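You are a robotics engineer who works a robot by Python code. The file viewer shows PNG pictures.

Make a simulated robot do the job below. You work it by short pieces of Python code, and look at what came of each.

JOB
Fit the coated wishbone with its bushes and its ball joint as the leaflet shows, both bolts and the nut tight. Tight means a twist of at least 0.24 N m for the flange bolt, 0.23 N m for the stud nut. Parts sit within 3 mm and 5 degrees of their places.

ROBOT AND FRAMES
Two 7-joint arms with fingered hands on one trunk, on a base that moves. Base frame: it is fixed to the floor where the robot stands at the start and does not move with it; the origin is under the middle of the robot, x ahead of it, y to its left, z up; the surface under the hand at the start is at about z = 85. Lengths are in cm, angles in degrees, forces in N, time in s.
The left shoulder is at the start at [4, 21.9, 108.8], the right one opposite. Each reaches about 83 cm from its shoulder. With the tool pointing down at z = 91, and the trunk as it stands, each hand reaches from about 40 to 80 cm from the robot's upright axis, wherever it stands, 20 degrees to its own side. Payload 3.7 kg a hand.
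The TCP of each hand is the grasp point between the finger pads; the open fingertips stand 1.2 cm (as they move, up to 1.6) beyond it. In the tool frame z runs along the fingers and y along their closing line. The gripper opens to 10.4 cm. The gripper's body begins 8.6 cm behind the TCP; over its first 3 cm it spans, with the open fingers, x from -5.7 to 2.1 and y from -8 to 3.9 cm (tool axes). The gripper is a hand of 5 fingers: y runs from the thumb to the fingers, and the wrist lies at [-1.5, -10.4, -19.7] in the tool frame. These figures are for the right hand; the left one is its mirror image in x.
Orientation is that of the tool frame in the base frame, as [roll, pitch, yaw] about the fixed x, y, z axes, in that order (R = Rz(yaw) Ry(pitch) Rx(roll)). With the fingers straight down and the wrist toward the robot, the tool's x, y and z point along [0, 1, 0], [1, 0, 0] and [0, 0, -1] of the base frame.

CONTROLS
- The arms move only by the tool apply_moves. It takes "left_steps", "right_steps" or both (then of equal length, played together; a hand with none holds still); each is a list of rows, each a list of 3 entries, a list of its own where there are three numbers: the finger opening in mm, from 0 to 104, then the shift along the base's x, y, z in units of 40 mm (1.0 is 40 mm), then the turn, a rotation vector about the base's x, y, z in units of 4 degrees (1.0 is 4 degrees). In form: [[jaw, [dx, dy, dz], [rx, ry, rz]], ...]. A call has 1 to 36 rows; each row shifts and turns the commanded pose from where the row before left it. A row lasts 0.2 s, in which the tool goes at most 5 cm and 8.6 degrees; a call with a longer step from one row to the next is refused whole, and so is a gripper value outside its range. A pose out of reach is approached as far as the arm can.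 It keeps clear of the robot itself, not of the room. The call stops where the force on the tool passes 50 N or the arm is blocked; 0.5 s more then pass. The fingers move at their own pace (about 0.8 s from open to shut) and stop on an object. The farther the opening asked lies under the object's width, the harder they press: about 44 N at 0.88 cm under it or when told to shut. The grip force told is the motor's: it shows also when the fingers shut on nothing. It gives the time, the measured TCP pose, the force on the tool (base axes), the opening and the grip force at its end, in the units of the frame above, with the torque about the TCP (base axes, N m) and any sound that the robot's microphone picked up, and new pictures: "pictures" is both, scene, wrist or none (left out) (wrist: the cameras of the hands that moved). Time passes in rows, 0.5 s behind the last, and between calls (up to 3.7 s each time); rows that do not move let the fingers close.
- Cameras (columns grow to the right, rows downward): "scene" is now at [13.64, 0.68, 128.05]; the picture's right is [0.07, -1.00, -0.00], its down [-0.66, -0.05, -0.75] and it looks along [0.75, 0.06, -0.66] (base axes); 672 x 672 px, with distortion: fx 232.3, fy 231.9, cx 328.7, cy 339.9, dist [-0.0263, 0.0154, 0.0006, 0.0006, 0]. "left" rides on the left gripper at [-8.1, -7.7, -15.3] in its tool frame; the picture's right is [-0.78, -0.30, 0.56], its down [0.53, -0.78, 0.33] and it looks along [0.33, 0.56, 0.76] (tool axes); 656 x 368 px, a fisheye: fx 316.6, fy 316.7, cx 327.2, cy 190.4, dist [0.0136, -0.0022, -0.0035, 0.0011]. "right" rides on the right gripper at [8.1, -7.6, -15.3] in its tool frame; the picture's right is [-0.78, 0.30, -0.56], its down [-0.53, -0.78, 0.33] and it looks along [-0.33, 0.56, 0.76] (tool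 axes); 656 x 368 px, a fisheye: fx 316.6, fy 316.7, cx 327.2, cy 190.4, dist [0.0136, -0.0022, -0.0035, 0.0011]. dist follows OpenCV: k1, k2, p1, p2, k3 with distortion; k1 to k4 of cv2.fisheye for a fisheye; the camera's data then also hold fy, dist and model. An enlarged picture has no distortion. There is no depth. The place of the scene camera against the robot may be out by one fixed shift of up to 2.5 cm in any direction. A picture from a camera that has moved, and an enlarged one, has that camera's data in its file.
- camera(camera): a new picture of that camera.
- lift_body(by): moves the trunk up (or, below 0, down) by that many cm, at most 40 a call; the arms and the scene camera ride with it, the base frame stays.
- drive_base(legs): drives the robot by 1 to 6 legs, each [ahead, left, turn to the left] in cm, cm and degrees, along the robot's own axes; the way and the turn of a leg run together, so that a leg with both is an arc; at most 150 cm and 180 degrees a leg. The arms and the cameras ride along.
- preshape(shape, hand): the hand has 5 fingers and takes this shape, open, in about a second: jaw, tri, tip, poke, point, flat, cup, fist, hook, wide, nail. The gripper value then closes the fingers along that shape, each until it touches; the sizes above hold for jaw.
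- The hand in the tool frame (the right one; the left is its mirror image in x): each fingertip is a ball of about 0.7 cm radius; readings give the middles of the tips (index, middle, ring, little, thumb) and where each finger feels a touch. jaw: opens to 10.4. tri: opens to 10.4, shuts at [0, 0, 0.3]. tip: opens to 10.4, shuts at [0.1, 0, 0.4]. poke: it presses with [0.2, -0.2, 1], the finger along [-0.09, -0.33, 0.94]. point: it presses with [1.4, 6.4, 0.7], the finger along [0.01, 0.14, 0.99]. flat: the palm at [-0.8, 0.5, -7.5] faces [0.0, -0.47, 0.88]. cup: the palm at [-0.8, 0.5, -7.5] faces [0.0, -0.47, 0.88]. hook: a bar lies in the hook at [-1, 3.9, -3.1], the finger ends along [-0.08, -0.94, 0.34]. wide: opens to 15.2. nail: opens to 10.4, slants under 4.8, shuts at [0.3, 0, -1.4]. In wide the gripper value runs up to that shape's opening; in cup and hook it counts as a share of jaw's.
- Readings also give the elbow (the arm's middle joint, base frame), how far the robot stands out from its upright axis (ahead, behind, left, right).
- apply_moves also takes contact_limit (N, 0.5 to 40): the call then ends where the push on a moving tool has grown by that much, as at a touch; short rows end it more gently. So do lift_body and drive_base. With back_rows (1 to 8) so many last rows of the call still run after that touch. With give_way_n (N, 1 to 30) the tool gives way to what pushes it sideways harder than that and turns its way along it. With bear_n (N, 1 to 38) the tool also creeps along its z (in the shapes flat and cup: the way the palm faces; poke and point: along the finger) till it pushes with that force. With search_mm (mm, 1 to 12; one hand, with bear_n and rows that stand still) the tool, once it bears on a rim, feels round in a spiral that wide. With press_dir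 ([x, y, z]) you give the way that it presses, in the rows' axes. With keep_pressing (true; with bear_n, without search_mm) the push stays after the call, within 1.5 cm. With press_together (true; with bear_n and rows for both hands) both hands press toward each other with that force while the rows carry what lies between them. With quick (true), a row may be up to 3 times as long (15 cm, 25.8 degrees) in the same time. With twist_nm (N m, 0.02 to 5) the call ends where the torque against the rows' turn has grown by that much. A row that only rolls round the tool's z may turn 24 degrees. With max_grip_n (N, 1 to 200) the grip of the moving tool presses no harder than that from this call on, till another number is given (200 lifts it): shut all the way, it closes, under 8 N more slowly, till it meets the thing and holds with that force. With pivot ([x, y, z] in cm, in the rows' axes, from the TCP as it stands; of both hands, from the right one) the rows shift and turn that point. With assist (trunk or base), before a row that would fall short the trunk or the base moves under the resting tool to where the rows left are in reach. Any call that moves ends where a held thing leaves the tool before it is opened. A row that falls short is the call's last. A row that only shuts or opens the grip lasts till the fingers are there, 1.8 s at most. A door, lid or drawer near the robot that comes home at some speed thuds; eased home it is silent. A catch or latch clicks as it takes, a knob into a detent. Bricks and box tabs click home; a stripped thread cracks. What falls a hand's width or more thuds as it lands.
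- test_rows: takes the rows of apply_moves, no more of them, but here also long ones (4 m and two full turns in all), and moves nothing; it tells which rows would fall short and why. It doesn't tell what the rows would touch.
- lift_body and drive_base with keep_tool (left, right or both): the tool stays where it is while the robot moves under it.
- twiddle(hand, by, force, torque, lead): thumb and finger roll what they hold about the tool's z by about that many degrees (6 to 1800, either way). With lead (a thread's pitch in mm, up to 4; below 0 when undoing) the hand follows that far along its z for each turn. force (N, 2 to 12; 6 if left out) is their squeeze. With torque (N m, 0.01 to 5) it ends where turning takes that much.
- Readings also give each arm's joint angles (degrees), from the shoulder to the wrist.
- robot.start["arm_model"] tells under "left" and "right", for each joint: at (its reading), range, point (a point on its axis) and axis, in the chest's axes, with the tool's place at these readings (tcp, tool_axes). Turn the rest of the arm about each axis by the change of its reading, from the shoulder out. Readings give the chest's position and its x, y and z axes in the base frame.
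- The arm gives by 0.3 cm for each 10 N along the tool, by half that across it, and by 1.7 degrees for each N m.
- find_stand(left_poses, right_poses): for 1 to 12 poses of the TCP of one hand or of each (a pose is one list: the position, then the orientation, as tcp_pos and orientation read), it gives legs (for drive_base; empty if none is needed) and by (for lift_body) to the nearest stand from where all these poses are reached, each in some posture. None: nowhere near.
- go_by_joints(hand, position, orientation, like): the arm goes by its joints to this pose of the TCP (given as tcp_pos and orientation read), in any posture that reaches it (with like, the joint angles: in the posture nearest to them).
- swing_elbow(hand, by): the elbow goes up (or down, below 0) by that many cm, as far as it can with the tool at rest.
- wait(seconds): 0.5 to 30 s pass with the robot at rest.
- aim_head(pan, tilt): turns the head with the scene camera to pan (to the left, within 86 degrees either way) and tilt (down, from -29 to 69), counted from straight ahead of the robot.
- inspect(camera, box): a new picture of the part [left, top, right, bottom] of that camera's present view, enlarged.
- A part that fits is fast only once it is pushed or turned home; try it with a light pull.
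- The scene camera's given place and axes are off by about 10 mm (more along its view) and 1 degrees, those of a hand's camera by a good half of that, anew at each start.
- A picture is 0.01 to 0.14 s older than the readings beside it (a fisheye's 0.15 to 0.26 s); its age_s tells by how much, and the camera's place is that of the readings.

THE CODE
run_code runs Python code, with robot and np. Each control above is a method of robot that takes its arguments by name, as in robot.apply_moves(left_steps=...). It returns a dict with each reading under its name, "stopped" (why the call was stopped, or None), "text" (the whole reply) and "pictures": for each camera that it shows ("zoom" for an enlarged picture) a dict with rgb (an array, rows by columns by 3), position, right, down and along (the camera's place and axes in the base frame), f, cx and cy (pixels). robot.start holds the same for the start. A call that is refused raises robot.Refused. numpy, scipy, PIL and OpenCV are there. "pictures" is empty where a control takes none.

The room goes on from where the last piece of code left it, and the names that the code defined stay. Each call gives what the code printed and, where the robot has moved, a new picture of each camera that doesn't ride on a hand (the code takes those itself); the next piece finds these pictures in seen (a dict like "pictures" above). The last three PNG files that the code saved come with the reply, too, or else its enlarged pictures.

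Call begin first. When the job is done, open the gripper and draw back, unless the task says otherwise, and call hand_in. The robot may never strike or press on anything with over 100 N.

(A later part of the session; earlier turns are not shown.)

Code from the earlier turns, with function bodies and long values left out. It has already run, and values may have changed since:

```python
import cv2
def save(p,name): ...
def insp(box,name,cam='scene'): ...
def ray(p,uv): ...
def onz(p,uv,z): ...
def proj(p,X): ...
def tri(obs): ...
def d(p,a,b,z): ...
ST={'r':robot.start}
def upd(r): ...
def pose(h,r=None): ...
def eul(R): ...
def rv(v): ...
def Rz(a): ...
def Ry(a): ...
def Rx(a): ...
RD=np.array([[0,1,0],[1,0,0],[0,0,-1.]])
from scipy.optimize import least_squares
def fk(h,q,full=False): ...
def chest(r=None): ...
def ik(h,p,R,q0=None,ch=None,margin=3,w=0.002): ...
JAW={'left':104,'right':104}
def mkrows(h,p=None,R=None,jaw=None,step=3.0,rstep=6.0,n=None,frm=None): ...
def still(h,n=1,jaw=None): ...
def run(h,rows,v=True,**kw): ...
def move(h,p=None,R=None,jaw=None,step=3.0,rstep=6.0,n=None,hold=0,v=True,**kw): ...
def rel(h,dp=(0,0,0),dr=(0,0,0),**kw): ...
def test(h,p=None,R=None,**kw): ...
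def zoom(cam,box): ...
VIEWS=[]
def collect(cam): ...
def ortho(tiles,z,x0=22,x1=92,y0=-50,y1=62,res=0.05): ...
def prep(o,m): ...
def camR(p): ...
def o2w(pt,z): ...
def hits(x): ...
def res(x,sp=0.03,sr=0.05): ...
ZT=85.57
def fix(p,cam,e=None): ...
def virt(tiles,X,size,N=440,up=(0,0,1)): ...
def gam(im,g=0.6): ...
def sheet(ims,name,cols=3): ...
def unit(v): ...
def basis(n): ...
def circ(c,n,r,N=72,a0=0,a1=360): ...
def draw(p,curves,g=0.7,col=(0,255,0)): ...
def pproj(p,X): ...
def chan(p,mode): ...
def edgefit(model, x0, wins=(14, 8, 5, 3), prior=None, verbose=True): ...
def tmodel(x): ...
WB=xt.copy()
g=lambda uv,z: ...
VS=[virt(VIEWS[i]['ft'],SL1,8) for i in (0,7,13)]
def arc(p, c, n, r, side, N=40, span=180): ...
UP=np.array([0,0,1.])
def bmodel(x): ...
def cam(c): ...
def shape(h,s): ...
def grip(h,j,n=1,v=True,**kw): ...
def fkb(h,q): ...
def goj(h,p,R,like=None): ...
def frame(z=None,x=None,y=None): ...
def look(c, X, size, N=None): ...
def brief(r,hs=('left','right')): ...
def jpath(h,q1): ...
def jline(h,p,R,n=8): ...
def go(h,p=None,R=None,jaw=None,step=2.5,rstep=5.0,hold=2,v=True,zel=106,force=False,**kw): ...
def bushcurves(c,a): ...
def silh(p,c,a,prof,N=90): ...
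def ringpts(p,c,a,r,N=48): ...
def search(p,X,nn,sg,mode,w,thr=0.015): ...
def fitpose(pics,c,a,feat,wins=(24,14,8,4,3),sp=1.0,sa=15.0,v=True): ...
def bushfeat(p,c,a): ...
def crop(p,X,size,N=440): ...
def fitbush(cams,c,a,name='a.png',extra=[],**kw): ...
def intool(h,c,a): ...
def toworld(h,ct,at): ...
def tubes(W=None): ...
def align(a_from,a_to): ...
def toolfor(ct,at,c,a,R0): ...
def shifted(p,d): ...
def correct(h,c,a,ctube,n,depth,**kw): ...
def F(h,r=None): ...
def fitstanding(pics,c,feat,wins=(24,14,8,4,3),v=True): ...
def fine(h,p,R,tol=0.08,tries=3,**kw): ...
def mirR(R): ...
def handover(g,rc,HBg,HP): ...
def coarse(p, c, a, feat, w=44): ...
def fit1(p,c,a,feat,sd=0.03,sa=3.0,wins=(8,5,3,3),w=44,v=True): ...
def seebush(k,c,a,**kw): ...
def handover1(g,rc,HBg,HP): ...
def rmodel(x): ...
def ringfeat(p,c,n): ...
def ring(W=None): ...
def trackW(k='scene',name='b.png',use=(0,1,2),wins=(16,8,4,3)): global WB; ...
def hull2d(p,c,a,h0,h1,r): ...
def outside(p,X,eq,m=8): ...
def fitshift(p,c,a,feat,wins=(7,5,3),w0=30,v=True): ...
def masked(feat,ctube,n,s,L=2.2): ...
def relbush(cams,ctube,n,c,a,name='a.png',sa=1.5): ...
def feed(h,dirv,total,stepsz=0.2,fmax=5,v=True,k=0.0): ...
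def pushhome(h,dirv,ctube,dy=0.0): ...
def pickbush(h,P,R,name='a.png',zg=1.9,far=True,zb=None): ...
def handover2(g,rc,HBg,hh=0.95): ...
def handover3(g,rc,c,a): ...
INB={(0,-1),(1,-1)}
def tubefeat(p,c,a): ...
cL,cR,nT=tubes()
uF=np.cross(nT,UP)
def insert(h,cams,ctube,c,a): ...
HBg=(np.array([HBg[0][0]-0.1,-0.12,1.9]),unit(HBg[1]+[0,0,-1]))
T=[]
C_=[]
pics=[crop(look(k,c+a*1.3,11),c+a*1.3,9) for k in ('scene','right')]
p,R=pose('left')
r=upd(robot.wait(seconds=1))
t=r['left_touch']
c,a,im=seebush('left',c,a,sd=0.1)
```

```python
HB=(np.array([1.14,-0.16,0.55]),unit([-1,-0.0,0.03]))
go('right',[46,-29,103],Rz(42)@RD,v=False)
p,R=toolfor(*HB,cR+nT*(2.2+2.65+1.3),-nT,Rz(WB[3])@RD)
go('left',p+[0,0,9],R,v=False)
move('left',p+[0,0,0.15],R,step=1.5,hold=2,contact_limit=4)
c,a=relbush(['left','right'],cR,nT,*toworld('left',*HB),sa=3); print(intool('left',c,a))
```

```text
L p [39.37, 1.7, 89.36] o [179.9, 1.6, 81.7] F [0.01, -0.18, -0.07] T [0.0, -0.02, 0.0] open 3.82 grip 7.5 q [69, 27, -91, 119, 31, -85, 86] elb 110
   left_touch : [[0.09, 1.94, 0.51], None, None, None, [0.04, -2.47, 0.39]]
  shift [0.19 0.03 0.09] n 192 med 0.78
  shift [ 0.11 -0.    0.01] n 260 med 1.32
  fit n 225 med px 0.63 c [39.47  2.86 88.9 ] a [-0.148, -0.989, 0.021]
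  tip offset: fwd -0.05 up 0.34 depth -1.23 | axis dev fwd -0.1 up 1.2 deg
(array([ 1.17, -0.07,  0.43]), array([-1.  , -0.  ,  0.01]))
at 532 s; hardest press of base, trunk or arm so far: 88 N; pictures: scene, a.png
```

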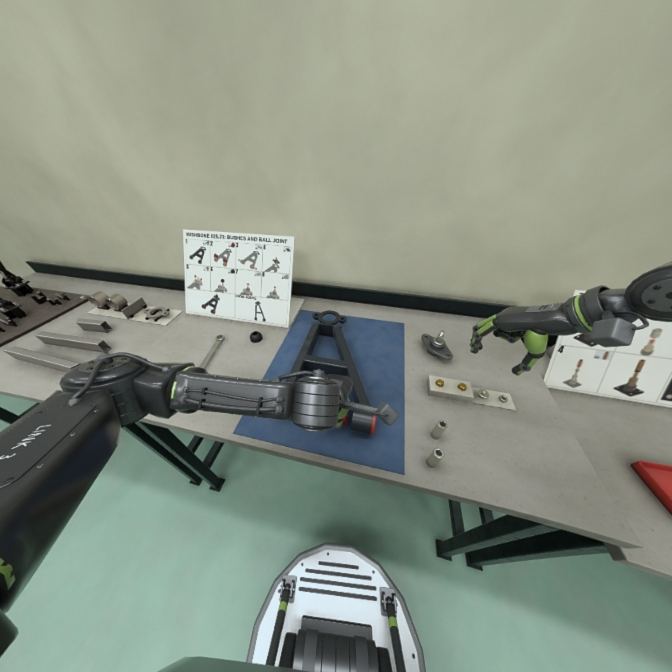

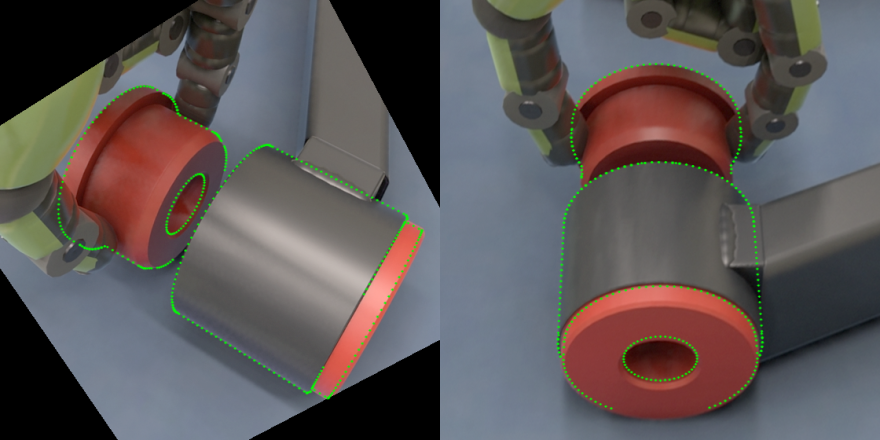

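```python
c,a=insert('left',['left','right'],cR,c,a)
```

```text
shift [0.17 0.1  0.09] n 206 med 0.83
  shift [0.13 0.01 0.02] n 263 med 0.84
  fit n 154 med px 0.50 c [39.43  2.2  88.64] a [-0.162, -0.987, -0.009]
  tip offset: fwd -0.03 up 0.01 depth -0.57 | axis dev fwd -0.8 up -0.5 deg
  d 0.10 (0.04 0.11) F 0.1 (0.2 0.2) grip 6.9 3.82 
  d 0.31 (-0.17 0.16) F -0.0 (-0.2 0.2) grip 6.9 3.82 
  d 0.53 (0.00 0.11) F 0.1 (-0.2 -0.2) grip 7.4 3.82 
  d 0.73 (-0.02 0.20) F 0.0 (0.3 -0.2) grip 6.9 3.82 
  d 1.00 (0.04 0.06) F -0.2 (0.0 0.1) grip 7.1 3.8 
  d 0.96 (0.04 0.23) F 0.0 (0.3 -0.1) grip 7.5 3.8 
  d 1.22 (-0.04 0.11) F -0.4 (-0.2 -0.0) grip 7.2 3.77 
  d 1.36 (0.02 0.17) F -0.2 (0.2 0.2) grip 6.8 3.77 
  d 1.51 (0.05 0.05) F -2.6 (0.7 -0.2) grip 16.2 3.65 
  shift [0.14 0.11 0.09] n 237 med 1.21
  shift [0.12 0.02 0.03] n 263 med 1.32
  fit n 94 med px 0.26 c [39.3   0.73 88.71] a [-0.191, -0.981, -0.038]
  tip offset: fwd -0.02 up 0.00 depth 0.90 | axis dev fwd -2.6 up -2.2 deg
at 544 s; hardest press of base, trunk or arm so far: 88 N; pictures: scene, a.png, b.png
```

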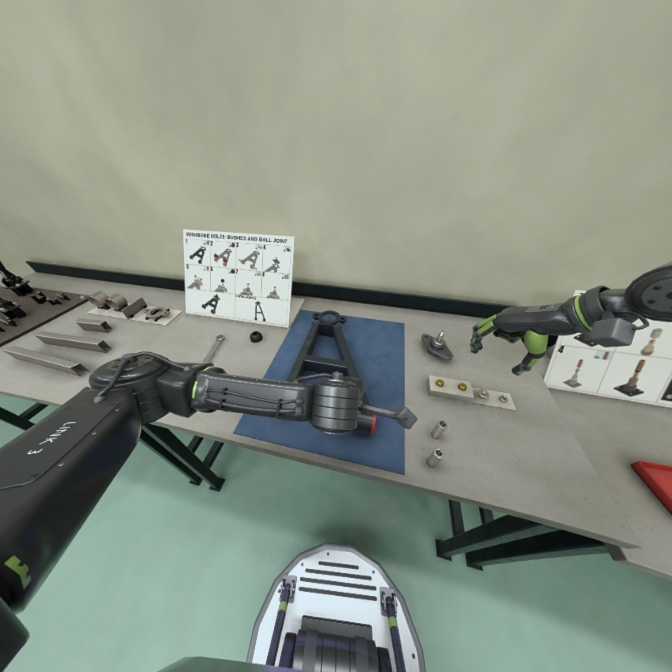

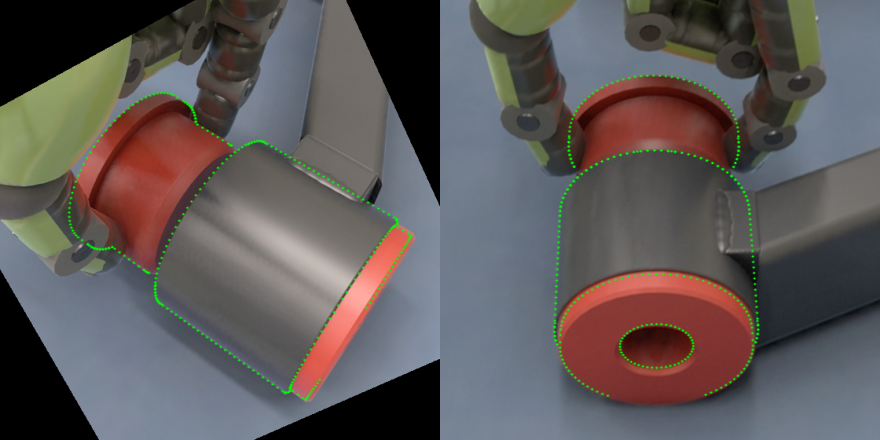

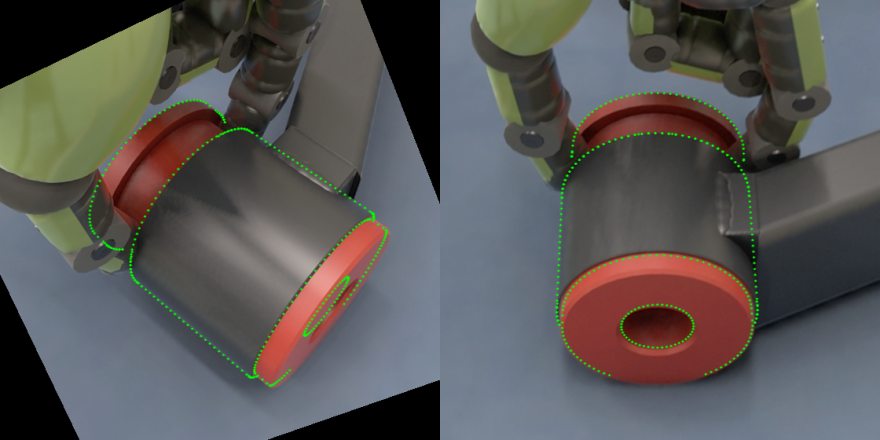

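```python
def pushhome(h,dirv,ctube,dy=0.0,back=2.4):
    rel(h,-dirv*0.15,v=False,hold=1)
    grip(h,48,v=False); grip(h,62,v=False)
    rel(h,-dirv*back+uF*dy,step=0.8,v=False,contact_limit=3)
    grip(h,20,v=False)
    heard=[]
    for i in range(15):
        r=run(h,[[float(JAW[h]),(dirv*0.22/4).tolist(),[0,0,0]]]+still(h,3),v=False)
        f=F(h); print('  F %.1f'%(f@dirv),r.get('heard',''),end=';')
        if r.get('heard'): heard.append(r['heard'])
        if heard or np.linalg.norm(f)>8 or r.get('stopped'): break
    print(); return heard
hd=pushhome('left',-nT,cR,-0.1,back=2.6); print(hd)
c,a=relbush(['left','right'],cR,nT,cR+nT*2.68,-nT)
if hd:
    INB.add((1,1)); rel('left',nT*1.2,step=0.6,v=False); rel('left',[0,0,12],v=False); go('left',[44,26,108],Rx(-10)@RD,v=False); trackW()
```

```text
F 0.2 ;  F -0.1 ;  F -0.1 ;  F -0.1 ;  F -0.2 ;  F -0.4 ;  F -0.2 ;  F -0.0 ;  F -1.7 ;  F -4.9 ;  F -8.7 snap;
['snap']
  shift [0.11 0.15 0.08] n 213 med 0.95
  shift [0.07 0.13 0.11] n 261 med 0.65
  fit n 68 med px 0.41 c [39.03 -0.46 88.63] a [-0.149, -0.989, 0.0]
  tip offset: fwd -0.01 up 0.02 depth 2.12 | axis dev fwd -0.1 up 0.0 deg
  wishbone [41.41 15.55 88.61 -8.54] change [ 0.    0.03 -0.08] med 1.34
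at 566 s; hardest press of base, trunk or arm so far: 88 N; pictures: scene, a.png, b.png
```

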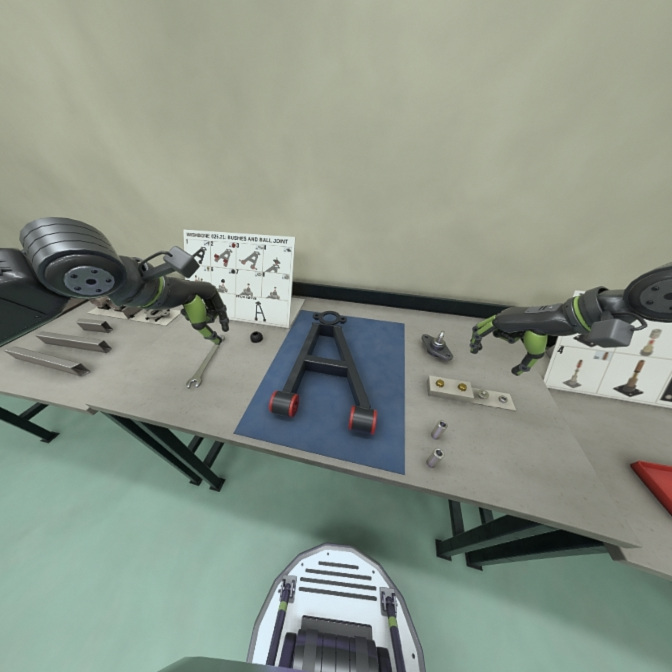

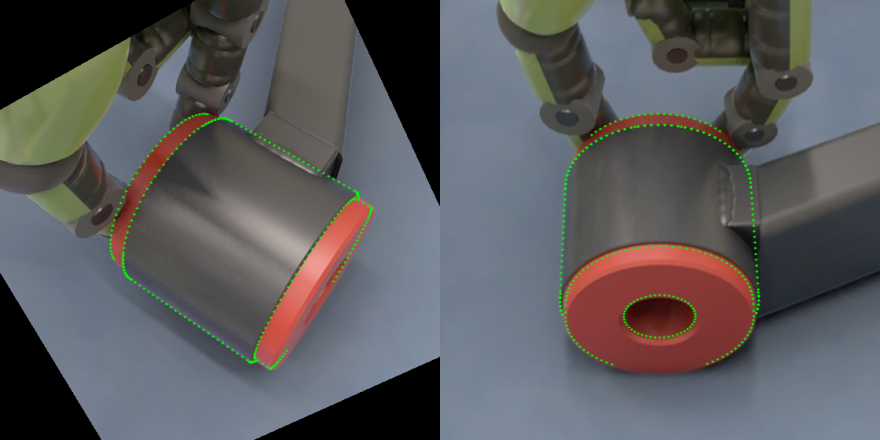

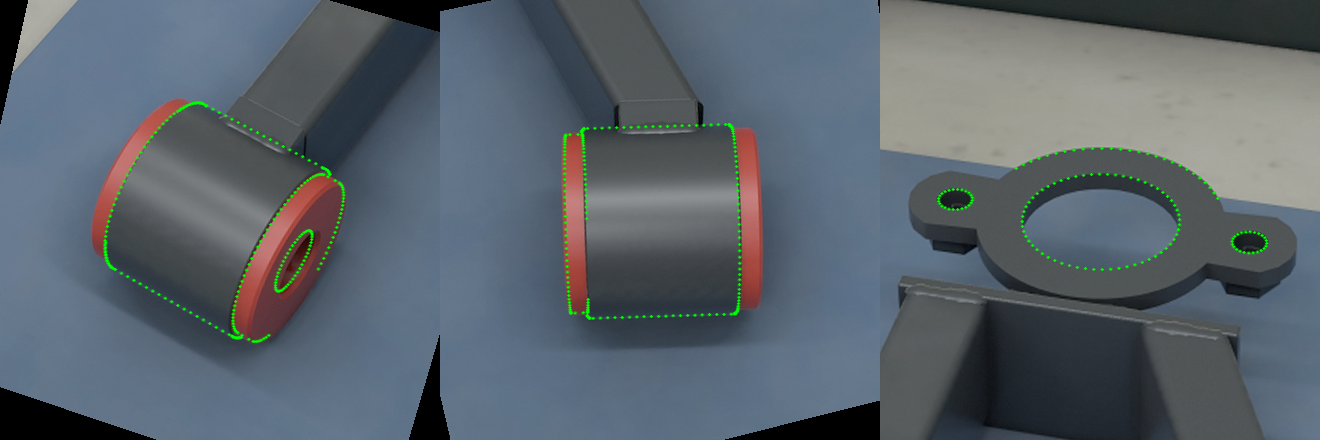

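```python
SPROF=[(0,0.85),(0.13,0.98),(5.37,0.98),(5.5,0.85)]
def sleevefeat(p,c,a):
    X,nn=silh(p,c,a,SPROF,48); out=[(X,nn,0,'g')]; v=unit(p['position']-c)@a
    if abs(v)>0.25: out.append(ringpts(p,c+a*(5.45 if v>0 else 0.05),a,0.63,30)+(1,'g'))
    return out
def seeobj(k,c,a,feat,mid,size=9,**kw):
    pic=crop(look(k,c+a*mid,size+2),c+a*mid,size); c,a=fit1(pic,c,a,feat,**kw); return c,a,draw(pic,[f[0] for f in feat(pic,c,a) if len(f[0])])
SL2,_=tri([(VIEWS[7]['ff'],(467,441)),(VIEWS[8]['ff'],(86,342)),(VIEWS[1]['ff'],(70,317))]); print(SL2,_)
SL1=np.array([37.55,-19.95,ZT]); SL2[2]=ZT; ims=[]
for P in (SL1,SL2):
    c_,a_,im=seeobj('scene',P,UP,sleevefeat,2.7,sa=0.1,w=24); print(c_); ims.append(im)
sheet(ims,'a.png',2)
c0,C0=chest()
for dx in (-8,-14):
  ch=(c0+[dx,0,0],C0)
  for ps in (50,70,90):
    print(dx,ps,'R',[np.round(t,0) for t in ik('right',SL2+[0,0,4.4],Rz(ps)@Rx(-45)@RD,ch=ch,q0=[70,50,-70,110,90,-60,0])[:3]],'L',[np.round(t,0) for t in ik('left',SL1+[0,0,4.4],Rz(-ps)@Rx(45)@RD,ch=ch,q0=[70,30,-70,110,90,-60,0])[:3]])
  for h,pp,R in [('right',cR-nT*7.5,Rz(-8.5)@Rx(45)@RD),('left',cL+nT*7.5,Rz(-8.5)@Rx(-45)@RD)]:
    o=ik(h,pp,R,ch=ch,q0=[55,40,-70,110,30,-60,80]); print('   insert',h,[np.round(t,0) for t in o[:3]],'elbow',o[3][3].round(0))
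```

```text
[ 31.47 -17.6   90.94] [0.03 0.03 0.02]
  fit1 n 172 med 0.48 moved [ 0.   -0.04  0.05] tilt 0.3
[ 37.55 -19.99  85.62]
  fit1 n 165 med 0.78 moved [-0.11 -0.02 -0.  ] tilt 0.3
[ 31.37 -17.62  85.57]
-8 50 R [array([ 46.,  53., -81., 135.,  -2., -76.,  22.]), np.float64(0.0), np.float64(0.0)] L [array([ 61., -20., -90.,  69.,   5., -83.,  27.]), np.float64(0.0), np.float64(1.0)]
-8 70 R [array([ 39.,  64., -72., 134.,   8., -48.,   4.]), np.float64(0.0), np.float64(0.0)] L [array([ 66., -10., -95.,  81.,  12., -68.,  21.]), np.float64(0.0), np.float64(0.0)]
-8 90 R [array([ 46.,  71., -77., 128.,  37., -23., -29.]), np.float64(0.0), np.float64(0.0)] L [array([ 63.,  -1., -89.,  87.,  19., -51.,  -2.]), np.float64(0.0), np.float64(0.0)]
   insert right [array([ 37.,  53., -62., 113.,  29., -34.,  93.]), np.float64(0.0), np.float64(0.0)] elbow [  6. -46. 105.]
   insert left [array([ 28.,  46., -26.,  82.,  92., -52.,   6.]), np.float64(0.0), np.float64(0.0)] elbow [  5.  44. 101.]
-14 50 R [array([ 50.,  50., -78., 124.,   5., -69.,  18.]), np.float64(0.0), np.float64(0.0)] L [array([ 65., -20., -90.,  58.,  10., -71.,  25.]), np.float64(0.0), np.float64(2.0)]
-14 70 R [array([ 45.,  59., -71., 123.,  17., -44.,  -4.]), np.float64(0.0), np.float64(0.0)] L [array([ 68., -11., -93.,  68.,  17., -57.,  15.]), np.float64(0.0), np.float64(0.0)]
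-14 90 R [array([ 56.,  65., -81., 116.,  53., -22., -42.]), np.float64(0.0), np.float64(0.0)] L [array([ 66.,  -3., -88.,  73.,  28., -41., -10.]), np.float64(0.0), np.float64(0.0)]
   insert right [array([ 45.,  48., -65., 100.,  40., -31.,  83.]), np.float64(0.0), np.float64(0.0)] elbow [  4. -44. 105.]
   insert left [array([ 39.,  36., -27.,  65.,  90., -58.,  -1.]), np.float64(0.0), np.float64(0.0)] elbow [  5.  40. 101.]
at 566 s; hardest press of base, trunk or arm so far: 88 N; pictures: a.png
```

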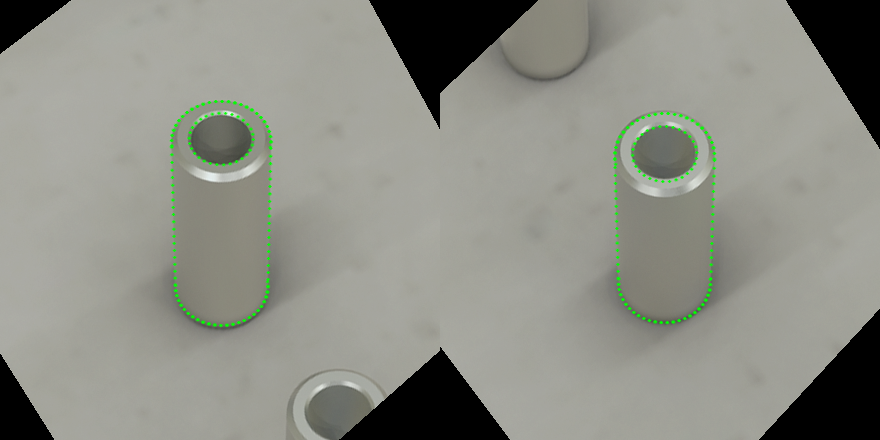

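```python
ims=[]
for pan in (86,-86):
    r=upd(robot.aim_head(pan=pan,tilt=41)); ims.append(cv2.resize(r['pictures']['scene']['rgb'],(500,500),interpolation=cv2.INTER_AREA))
upd(robot.aim_head(pan=4.2,tilt=41)); sheet(ims,'a.png',2)
```

```text
at 573 s; hardest press of base, trunk or arm so far: 88 N; pictures: scene, a.png
```

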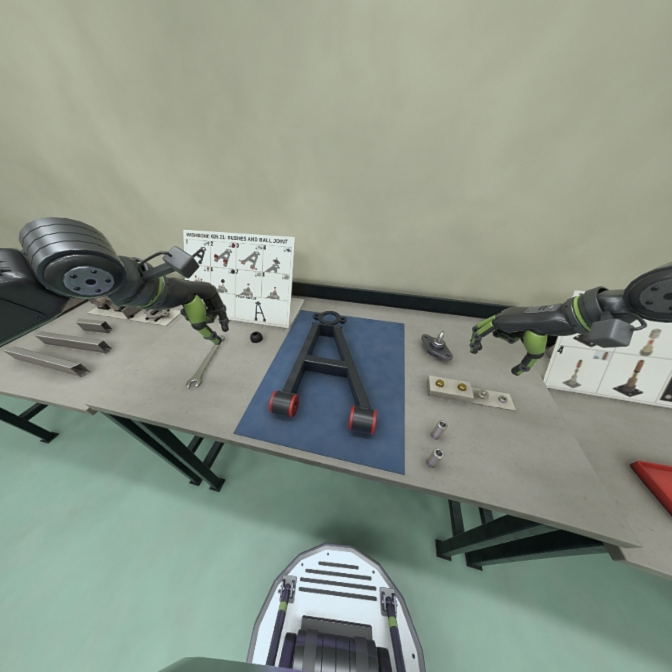

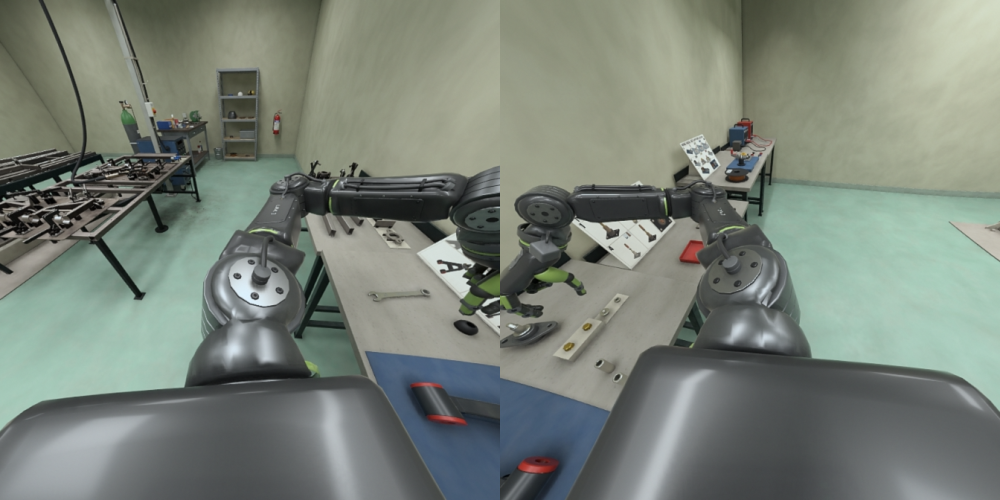

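```python
go('right',[44,-34,112],Rz(20)@RD,v=False)
r=upd(robot.drive_base(legs=[[-9,0,0]])); print(r['robot x, y, heading'],r['stopped'])
go('right',[36,-44,112],Rz(10)@RD,v=False)
RS1=Rz(-72)@Rx(45)@RD
pin=SL1+[0,0,4.2]; pS=pin-RS1[:,2]*0.33
go('left',[38,0,110],Rz(-50)@Rx(15)@RD,jaw=42)
print(jline('left',pS+[0,0,10],RS1,4).round(0)); print(test('left',pS+[0,0,10],RS1).split('\n')[0])
```

```text
[-11.65, -0.13, -0.1] None
L p [37.75, 0.24, 110.04] o [-179.6, -14.9, 39.6] F [0.25, -0.09, -0.02] T [0.01, -0.01, 0.03] open 4.04 grip 0.1 q [90, 25, -73, 106, 65, -80, 24] elb 121
[[ 89.  17. -79. 104.  55. -78.  25.   0.   0. 121.]
 [ 88.   9. -84. 101.  46. -75.  25.   0.   0. 120.]
 [ 87.   0. -90.  96.  37. -73.  24.   0.   0. 119.]
 [ 85.  -9. -96.  88.  30. -69.  22.   0.   0. 118.]]
every row is in reach
at 583 s; hardest press of base, trunk or arm so far: 88 N; pictures: scene
```

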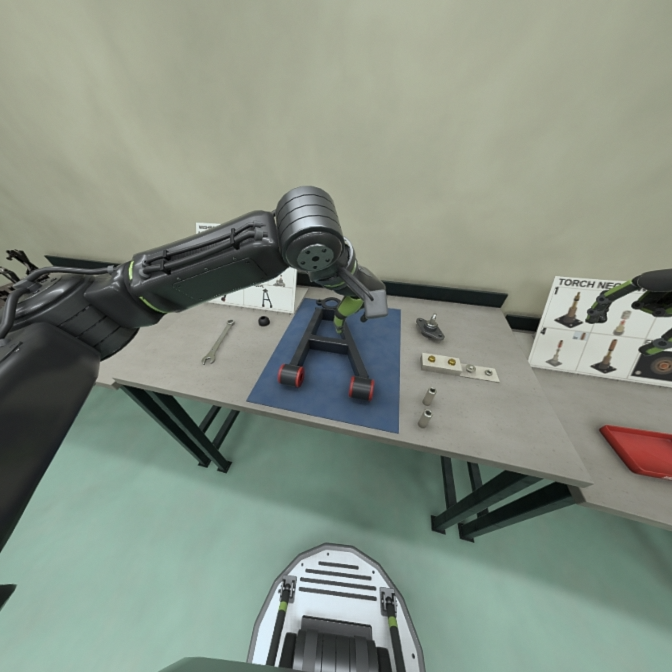

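```python
go('left',pS+[0,0,10],RS1)
move('left',pS+[0,0,3.2],RS1,step=1.2,hold=2,contact_limit=3)
ims=[]
def tipcurves(h,o):
    p,R=pose(h); return [circ(p+R@np.array(ST['r'][h+'_fingertips'][i]),unit(o-p),0.7,20) for i in (0,4)]
for k in ('left','scene'):
    pic=crop(look(k,pin+[0,0,1],16),pin+[0,0,1],14)
    c_,a_=fit1(pic,SL1,UP,sleevefeat,sa=0.1,w=24); ims.append(draw(pic,[f[0] for f in sleevefeat(pic,c_,a_)]+tipcurves('left',pic['position']))); print(k,c_,intool('left',c_+[0,0,4.2],a_))
sheet(ims,'a.png',2)
```

```text
L p [37.61, -20.05, 99.72] o [179.9, -45.0, 17.9] F [-0.12, -0.55, -0.23] T [-0.03, -0.01, 0.02] open 4.04 grip 0.1 q [82, -8, -93, 88, 28, -70, 20] elb 116
L p [37.09, -20.01, 93.27] o [179.9, -45.0, 17.9] F [-0.32, 0.17, 0.3] T [0.02, -0.02, 0.04] open 4.04 grip 0.0 q [70, -8, -93, 85, 16, -68, 18] elb 110
  fit1 n 157 med 0.71 moved [-0.33 -0.28 -0.35] tilt 0.1
left [ 37.22 -20.23  85.22] (array([-2.68,  0.25,  2.77]), array([ 0.71,  0.  , -0.71]))
  fit1 n 103 med 1.00 moved [-0.57 -0.04 -0.35] tilt 0.1
scene [ 36.98 -19.99  85.22] (array([-2.79, -0.06,  2.66]), array([ 0.71,  0.  , -0.71]))
at 590 s; hardest press of base, trunk or arm so far: 88 N; pictures: scene, a.png
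```

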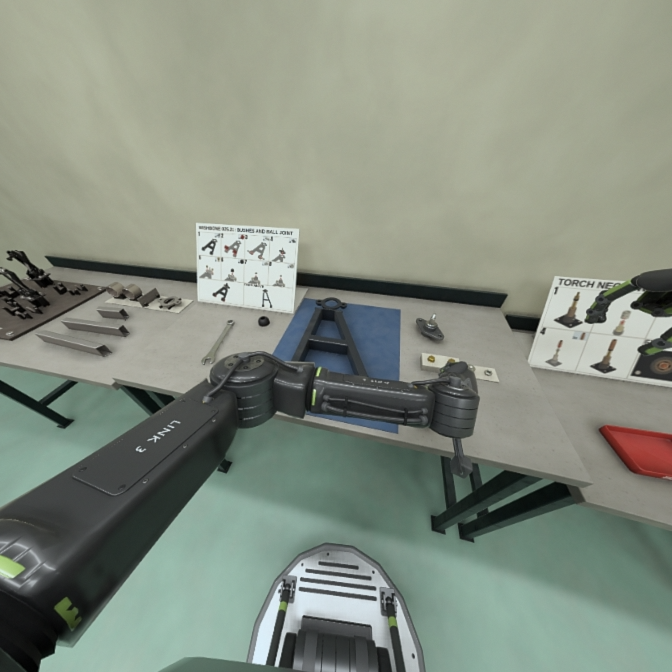

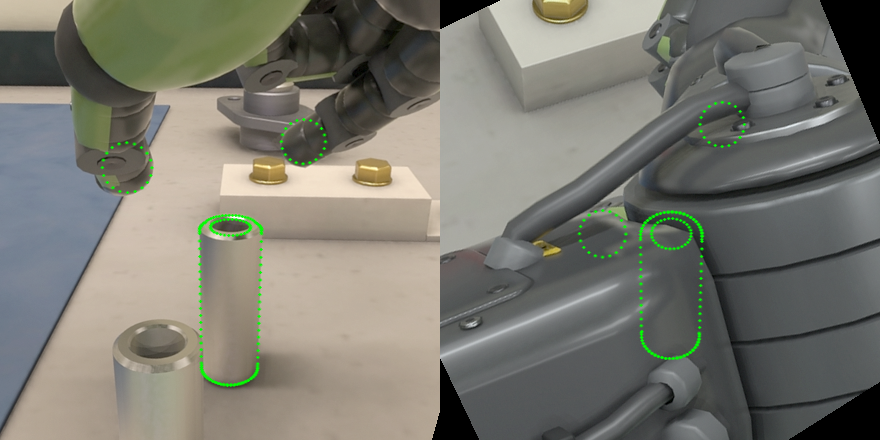

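```python
def locate(k,items,name='a.png',sp=0.4):
    # items: (c,a,feat,mid,size) of things whose places are known; gives the shift of the camera from its reading
    full=cam(k); pics=[crop(look(k,c+a*m,sz+2,full),c+a*m,sz) for c,a,ft,m,sz in items]
    ds=[-coarse(p,c,a,ft,30) for p,(c,a,ft,m,sz) in zip(pics,items)]; d=np.mean(ds,0)
    for w in (7,5,3,3):
        T=[]
        for p,dd,(c,a,ft,m,sz) in zip(pics,ds,items):
            for X,nn,sg,mode in ft(shifted(p,dd),c,a):
                if len(X)==0: continue
                q,ok=search(shifted(p,dd),X,nn,sg,mode,w,thr=0.008); T.append((p,X[ok],q[ok],nn[ok]))
        f=lambda d: np.concatenate([((pproj(shifted(p,d),X)-q)*nn).sum(1) for p,X,q,nn in T]+[d/sp])
        s=least_squares(f,d,loss='cauchy',f_scale=1.0); d=s.x; ds=[d]*len(items)
    print('  camera shift',d,'n',len(s.fun),'med %.2f'%np.median(np.abs(s.fun)))
    if name: sheet([draw(shifted(p,d),[f[0] for f in ft(shifted(p,d),c,a) if len(f[0])]) for p,(c,a,ft,m,sz) in zip(pics,items)],name,len(items))
    return d
SL1=np.array([37.55,-19.96,ZT]); SL2=np.array([31.45,-17.6,ZT])
d=locate('left',[(SL1,UP,sleevefeat,2.7,8),(SL2,UP,sleevefeat,2.7,8)])
p,R=pose('left'); print('pinch point in tool',R.T@(SL1+[0,0,4.2]-p-d))
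```

```text
camera shift [0.41 0.27 0.3 ] n 362 med 1.18
pinch point in tool [-2.7   0.22  2.68]
at 590 s; hardest press of base, trunk or arm so far: 88 N; pictures: a.png
```

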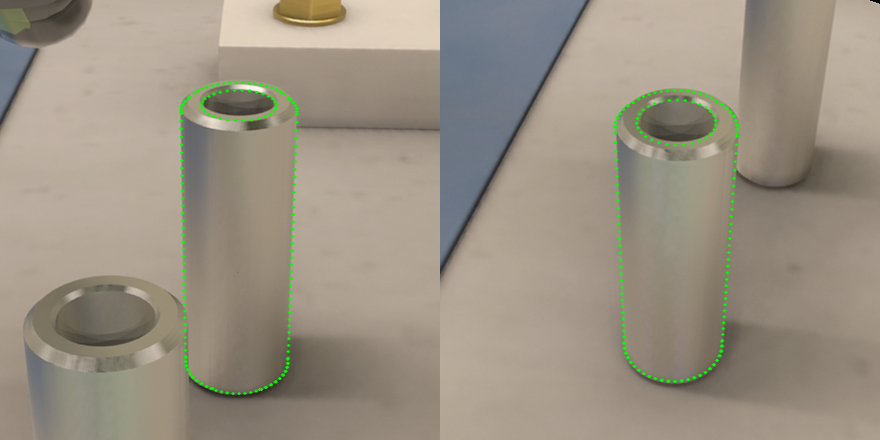

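```python
move('left',SL1+[0,0,4.2]-R[:,2]*0.33-d,RS1,step=0.6,hold=3,contact_limit=2)
d=locate('left',[(SL1,UP,sleevefeat,2.7,8),(SL2,UP,sleevefeat,2.7,8)])
p,R=pose('left'); print('pinch point in tool',R.T@(SL1+[0,0,4.2]-p-d),ST['r']['left_fingertips'][0],ST['r']['left_fingertips'][4])
```

```text
L p [36.93, -20.24, 89.73] o [179.9, -45.1, 18.3] F [-0.34, -0.12, 0.24] T [-0.02, 0.02, 0.02] open 4.04 grip 0.1 q [64, -9, -93, 82, 11, -66, 17] elb 107
  camera shift [0.33 0.33 0.33] n 341 med 0.67
pinch point in tool [-0.02  0.13  0.39] [0.06, 2.89, 0.34] [-0.04, -2.91, 0.32]
at 592 s; hardest press of base, trunk or arm so far: 88 N; pictures: scene, a.png
```

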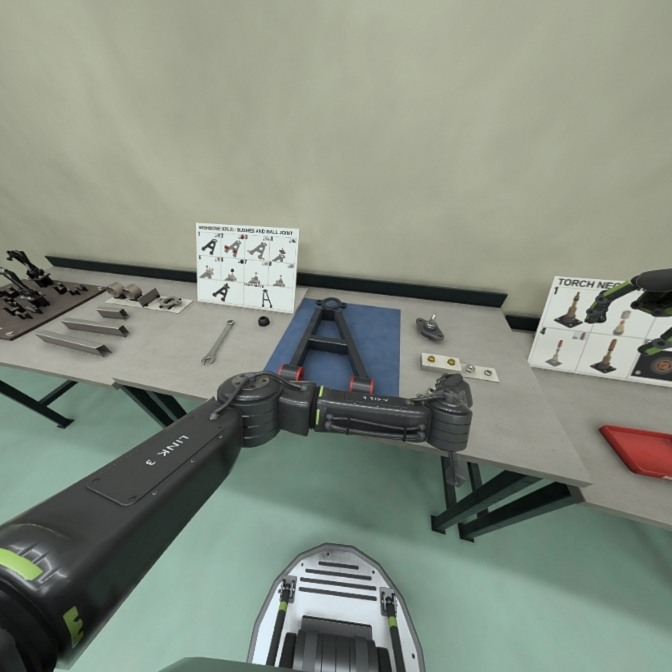

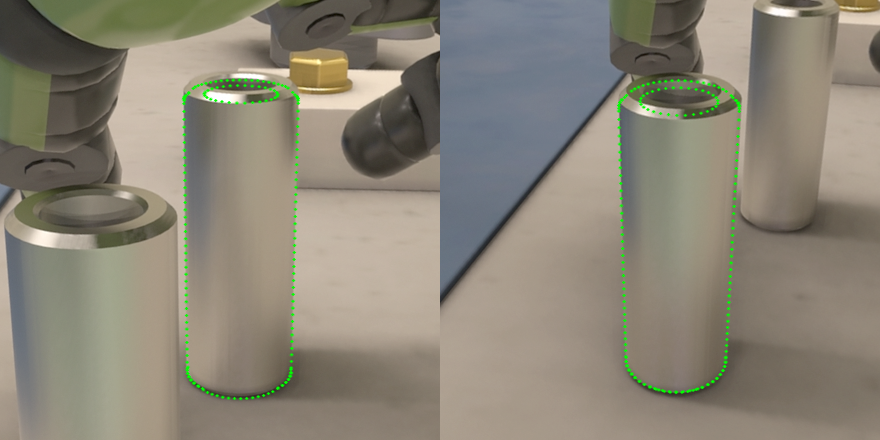

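```python
VS2=[virt(VIEWS[i]['ft'],SL2+[0,0,2.7],8) for i in (0,7,8,1)]
def smodel(x):
    out=[]; L,r,z0=x[4:7]
    for vs,cc in [(VS,x[:2]),(VS2,x[2:4])]:
        cc=np.r_[cc,z0]
        for p in vs:
            el=unit(p['position']-cc)[2]
            if el>0.9: out.append((p,circ(cc+UP*L,UP,x[7],40),-1,'g')); continue
            s=unit(np.cross(UP,p['position']-cc))
            for sg in (1,-1): out.append((p,cc+sg*s*r+UP*np.linspace(1.0,5,20)[:,None],0,'g'))
            out.append((p,circ(cc+UP*(L-0.08),UP,x[8],30),1,'g')); out.append((p,arc(p,cc+UP*0.13,UP,r,-1,span=100),0,'g'))
    return out
xs=edgefit(smodel,np.r_[SL1[:2],SL2[:2],5.55,0.98,ZT,0.87,0.63],wins=(6,4,3,3))
M=smodel(xs); sheet([draw(p,[m[1] for m in M if m[0] is p]) for p in VS+VS2[:3]],'b.png')
```

```text
fit [37.56, -19.95, 31.4, -17.6, 5.61, 0.98, 85.53, 0.88, 0.59] n 377 med px 0.25
at 592 s; hardest press of base, trunk or arm so far: 88 N; pictures: b.png
```

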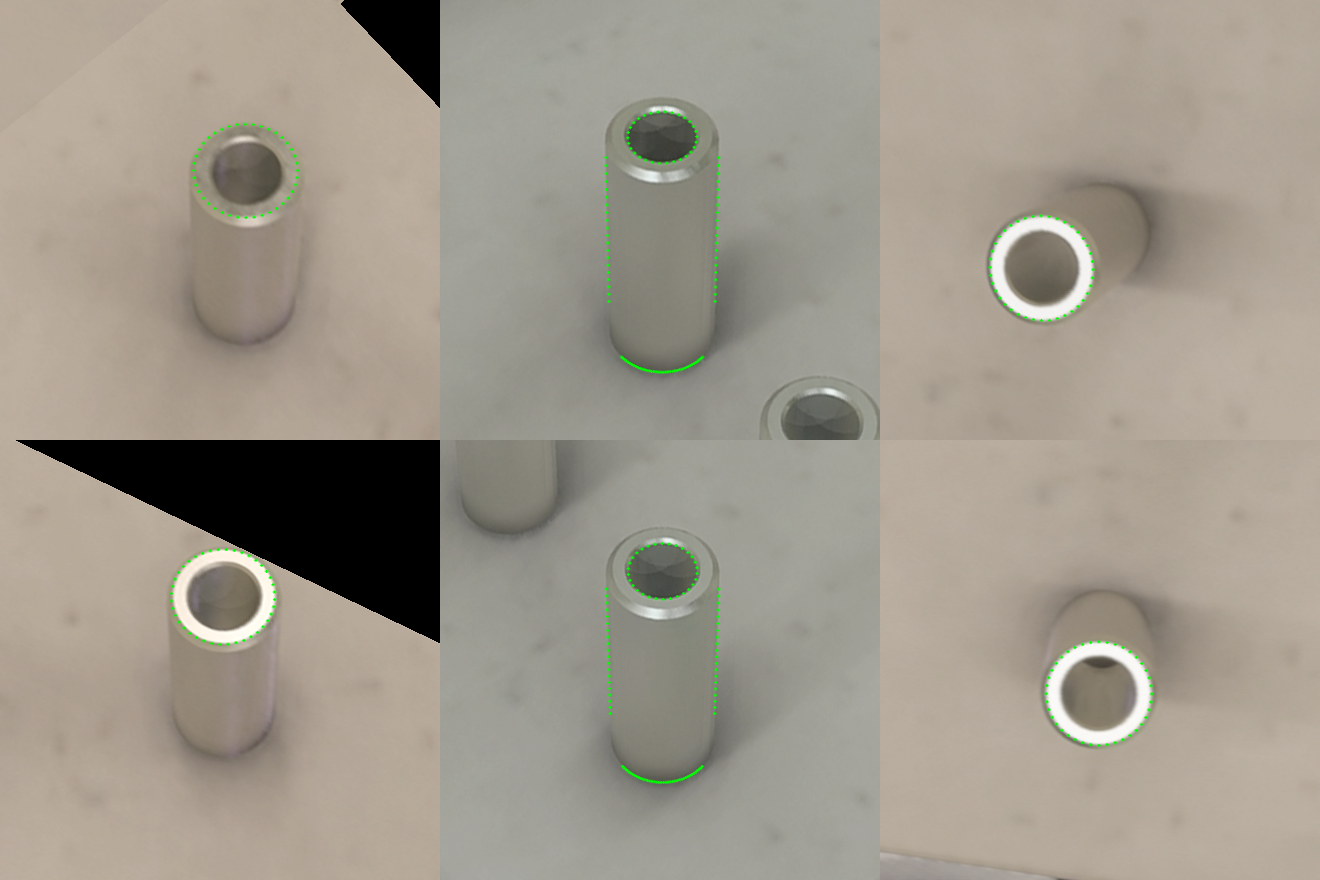

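```python
SLEN=5.6; SPROF=[(0,0.87),(0.12,0.98),(SLEN-0.12,0.98),(SLEN,0.87)]
def sleevefeat(p,c,a):
    X,nn=silh(p,c,a,SPROF,48); out=[(X,nn,0,'g')]; v=unit(p['position']-c)@a
    if abs(v)>0.25: out.append(ringpts(p,c+a*(SLEN-0.08 if v>0 else 0.08),a,0.6,30)+(1,'g'))
    return out
SL1=np.r_[xs[:2],85.54]; SL2=np.r_[xs[2:4],85.54]
d=locate('left',[(SL1,UP,sleevefeat,2.7,8),(SL2,UP,sleevefeat,2.7,8)],name=None)
p,R=pose('left'); e=R.T@(SL1+[0,0,4.2]-p-d)-[0,0,0.33]; print('error in tool',e)
if np.linalg.norm(e)>0.12: move('left',p+R@e,R,hold=3,v=False)
grip('left',26,v=False); r=grip('left',5,max_grip_n=14)
r=rel('left',[0,0,1.0],step=0.3,hold=3); print(r['left_fingertips'][0],r['left_fingertips'][4])
c,a,im=seeobj('left',SL1+[0,0,1.0]-d,UP,sleevefeat,2.7,sa=8,sd=0.05); print(intool('left',c,a)); save(im,'a.png')
```

```text
camera shift [0.35 0.34 0.23] n 363 med 0.49
error in tool [0.03 0.13 0.  ]
L p [37.06, -20.24, 89.58] o [179.7, -45.1, 18.4] F [0.05, 0.01, 0.25] T [0.01, -0.01, 0.03] open 1.49 grip 6.4 q [64, -9, -93, 82, 11, -66, 17] elb 107
   left_touch : [[0.01, 0.83, 0.43], None, None, None, [0.05, -0.93, 0.43]]
   tips [[-0.13, 1.36, 0.3], [0.82, -0.35, -5.2], [2.51, -0.69, -5.96], [3.62, -0.78, -6.58], [-0.04, -1.38, 0.26]]
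L p [37.07, -20.43, 90.64] o [179.9, -45.1, 18.4] F [0.04, -0.23, -1.06] T [-0.03, -0.02, -0.03] open 1.6 grip 14.2 q [65, -9, -92, 82, 12, -67, 17] elb 108
   left_touch : [[-0.09, 0.92, 0.4], None, None, None, [0.07, -0.74, 0.34]]
[-0.13, 1.36, 0.3] [-0.05, -1.33, 0.16]
  fit1 n 164 med 0.47 moved [-0.09  0.    0.12] tilt 7.8
(array([-2.91, -0.13,  3.04]), array([ 0.79,  0.06, -0.61]))
at 597 s; hardest press of base, trunk or arm so far: 88 N; pictures: scene, a.png
```

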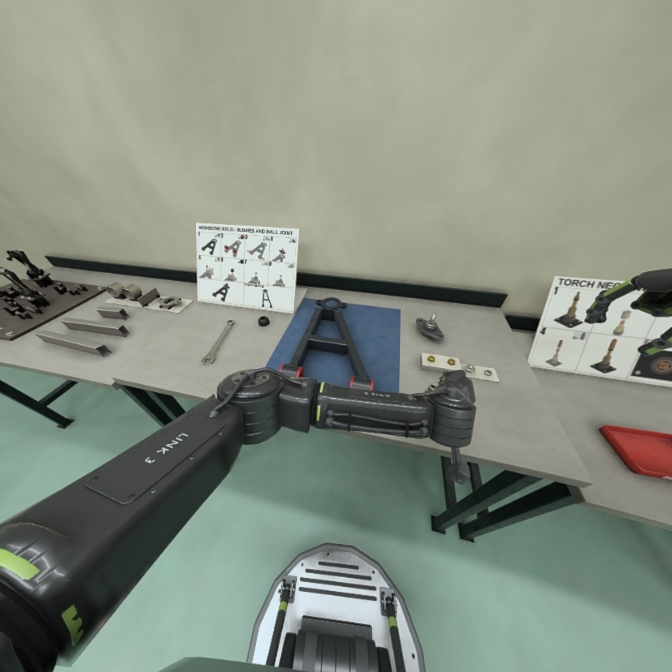

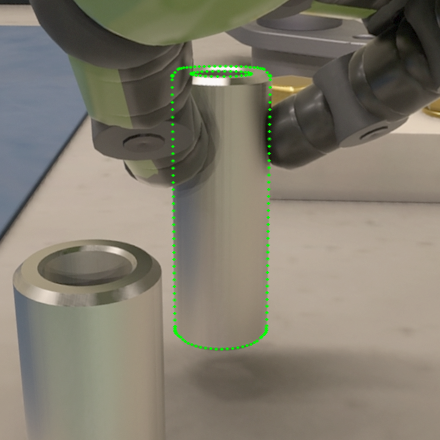

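```python
HS=(np.array([-2.9,-0.05,3.25]),unit([0.715,0.03,-0.70]))   # leading end and axis (from it to the held end), tool frame
rel('left',[0,0,10],step=1.5,v=False)
go('left',[38,2,104],Rz(-45)@Rx(15)@RD,v=False,step=2,rstep=4)
cL,cR,nT=tubes(); uF=np.cross(nT,UP); FACE=2.78
pI,RI=toolfor(*HS,cL+nT*(FACE+1.2),nT,Rz(WB[3])@Rx(-45)@RD)
print(eul(RI),pI); print(jline('left',[40,18,102],Rz(-15)@Rx(-15)@RD,3).round(0))
go('left',[40,18,102],Rz(-15)@Rx(-15)@RD,step=2,rstep=4)
print(jline('left',pI+[0,0,8],RI,3).round(0))
```

```text
STOPPED: stopped in row 5 (left hand): the held thing left the tool; the commanded pose is now the measured one
L p [37.05, -15.24, 101.61] o [178.4, -38.0, 25.4] F [0.2, 0.7, 1.0] T [0.05, 0.0, -0.01] open 0.84 grip 13.6 q [82, 0, -87, 97, 32, -77, 23] elb 116
[179.98726673378997, 44.392919081017254, 83.16604140631806] [42.57 23.8  88.9 ]
[[ 77.  19. -78. 109.  39. -77.  33.   0.   0. 114.]
 [ 71.  38. -68. 113.  52. -72.  39.   0.   0. 113.]
 [ 66.  55. -59. 107.  71. -66.  38.   0.   0. 114.]]
L p [39.81, 17.99, 102.25] o [179.9, 15.2, 74.9] F [0.01, 0.01, -0.06] T [0.01, -0.02, -0.03] open 0.23 grip 0.2 q [65, 54, -56, 108, 70, -68, 38] elb 113
[[ 58.  58. -53. 103.  78. -58.  34.   0.   0. 112.]
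 [ 51.  59. -50.  97.  89. -51.  26.   0.   0. 111.]
 [ 44.  59. -45.  89. 101. -47.  17.   0.   0. 109.]]
at 606 s; hardest press of base, trunk or arm so far: 88 N; pictures: scene
```

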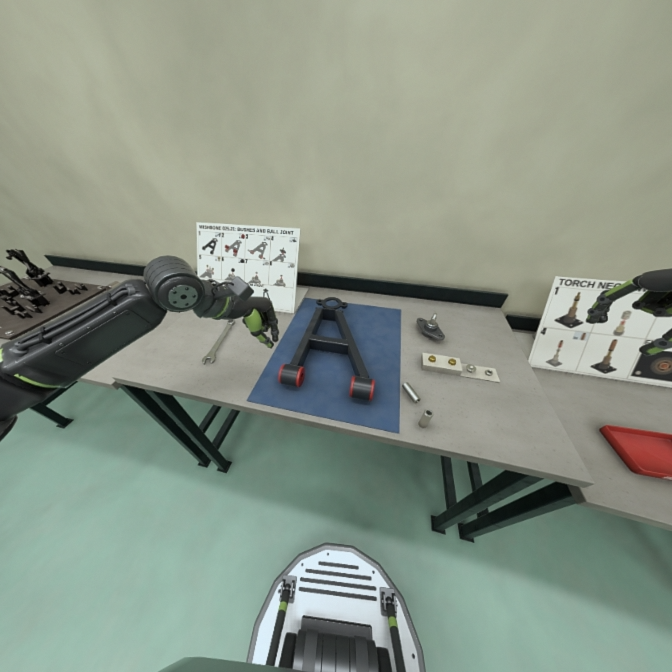

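```python
z1=look('scene',[37,-17,86.5],22); upd(robot.wait(seconds=3)); z2=look('scene',[37,-17,86.5],22)
print(np.abs(z1['rgb'].astype(int)-z2['rgb']).max(2).__gt__(40).sum())
save(draw(z2,[f[0] for f in sleevefeat(z2,SL2,UP)],g=0.9),'a.png')
```

```text
130
at 609 s; hardest press of base, trunk or arm so far: 88 N; pictures: scene, a.png
```

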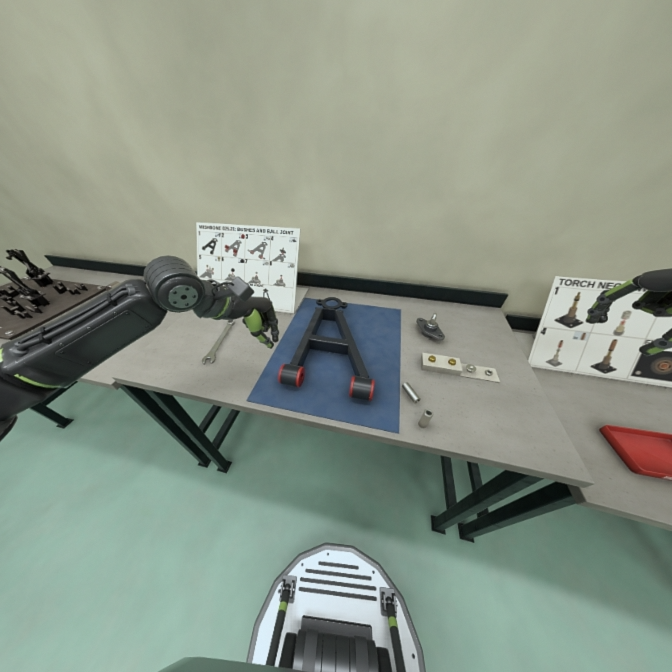

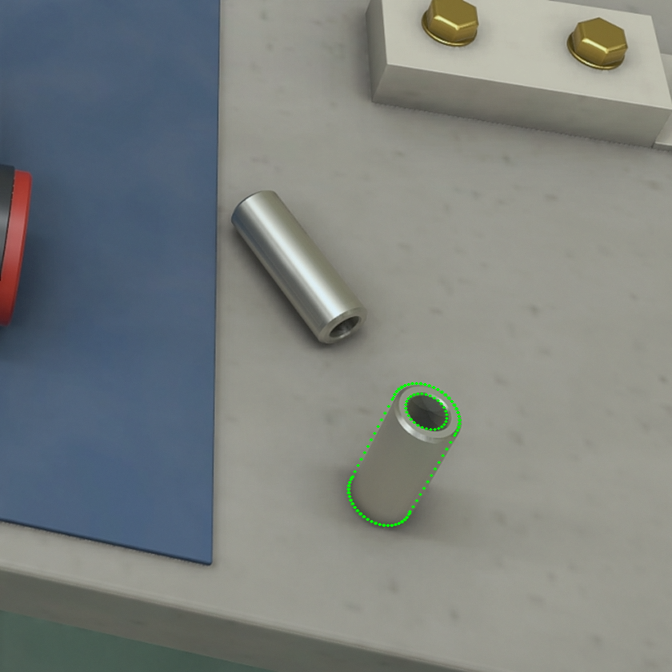

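```python
ZS=85.54+0.98
A_=onz(z2,(343,325),ZS); B_=onz(z2,(253,209),ZS); u=unit(B_-A_); print(A_,B_,np.linalg.norm(B_-A_))
def fitlying(k,c,a):
    pic=crop(look(k,c+a*2.8,11),c+a*2.8,9); c=c+coarse(pic,c,a,sleevefeat,24); v=unit(c-pic['position']); c=c+v*(ZS-c[2])/v[2]
    for w in (10,6,4,3):
        T=[]
        for X,nn,sg,mode in sleevefeat(pic,c,a):
            q,ok=search(pic,X,nn,sg,mode,w); T.append((X[ok]-c,q[ok],nn[ok]))
        f=lambda x: np.concatenate([((pproj(pic,c+[x[0],x[1],0]+X@Rz(x[2]).T)-q)*nn).sum(1) for X,q,nn in T])
        s=least_squares(f,np.zeros(3),loss='cauchy'); c=c+[s.x[0],s.x[1],0]; a=Rz(s.x[2])@a
    print('  lying',k,c,a,'med %.2f'%np.median(np.abs(s.fun)))
    return c,a,draw(pic,[f[0] for f in sleevefeat(pic,c,a)])
cS,aS,im0=fitlying('scene',A_,u)
RP=frame(z=-UP,x=aS); pP=cS+aS*1.45
shape('right','tri')
go('right',[42,-24,106],Rz(-20)@RD,jaw=42,v=False)
print(jline('right',pP+[0,0,1],RP,3).round(0))
go('right',pP+[0,0,9],RP)
c1,a1,im1=fitlying('right',cS,aS); sheet([im0,im1],'a.png',2)
```

```text
[ 37.29 -17.35  86.52] [ 42.06 -14.98  86.52] 5.322091669675077
  lying scene [ 37.17 -17.4   86.52] [0.9  0.43 0.  ] med 0.27
[[  73.   42.  -71.  108.   43. -103.   90.    0.    0.  114.]
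 [  68.   35.  -75.  104.   38. -110.  107.    0.    0.  111.]
 [  65.   27.  -82.   95.   39. -112.  125.    0.    0.  109.]]
R p [38.38, -16.55, 95.66] o [179.8, -0.1, 25.4] F [0.16, 0.0, 0.11] T [0.03, 0.05, 0.0] open 4.05 grip 0.0 q [81, 28, -89, 100, 54, -114, 131] elb 117
  lying right [ 37.33 -17.39  86.52] [0.9  0.43 0.  ] med 0.24
at 617 s; hardest press of base, trunk or arm so far: 88 N; pictures: scene, a.png
```

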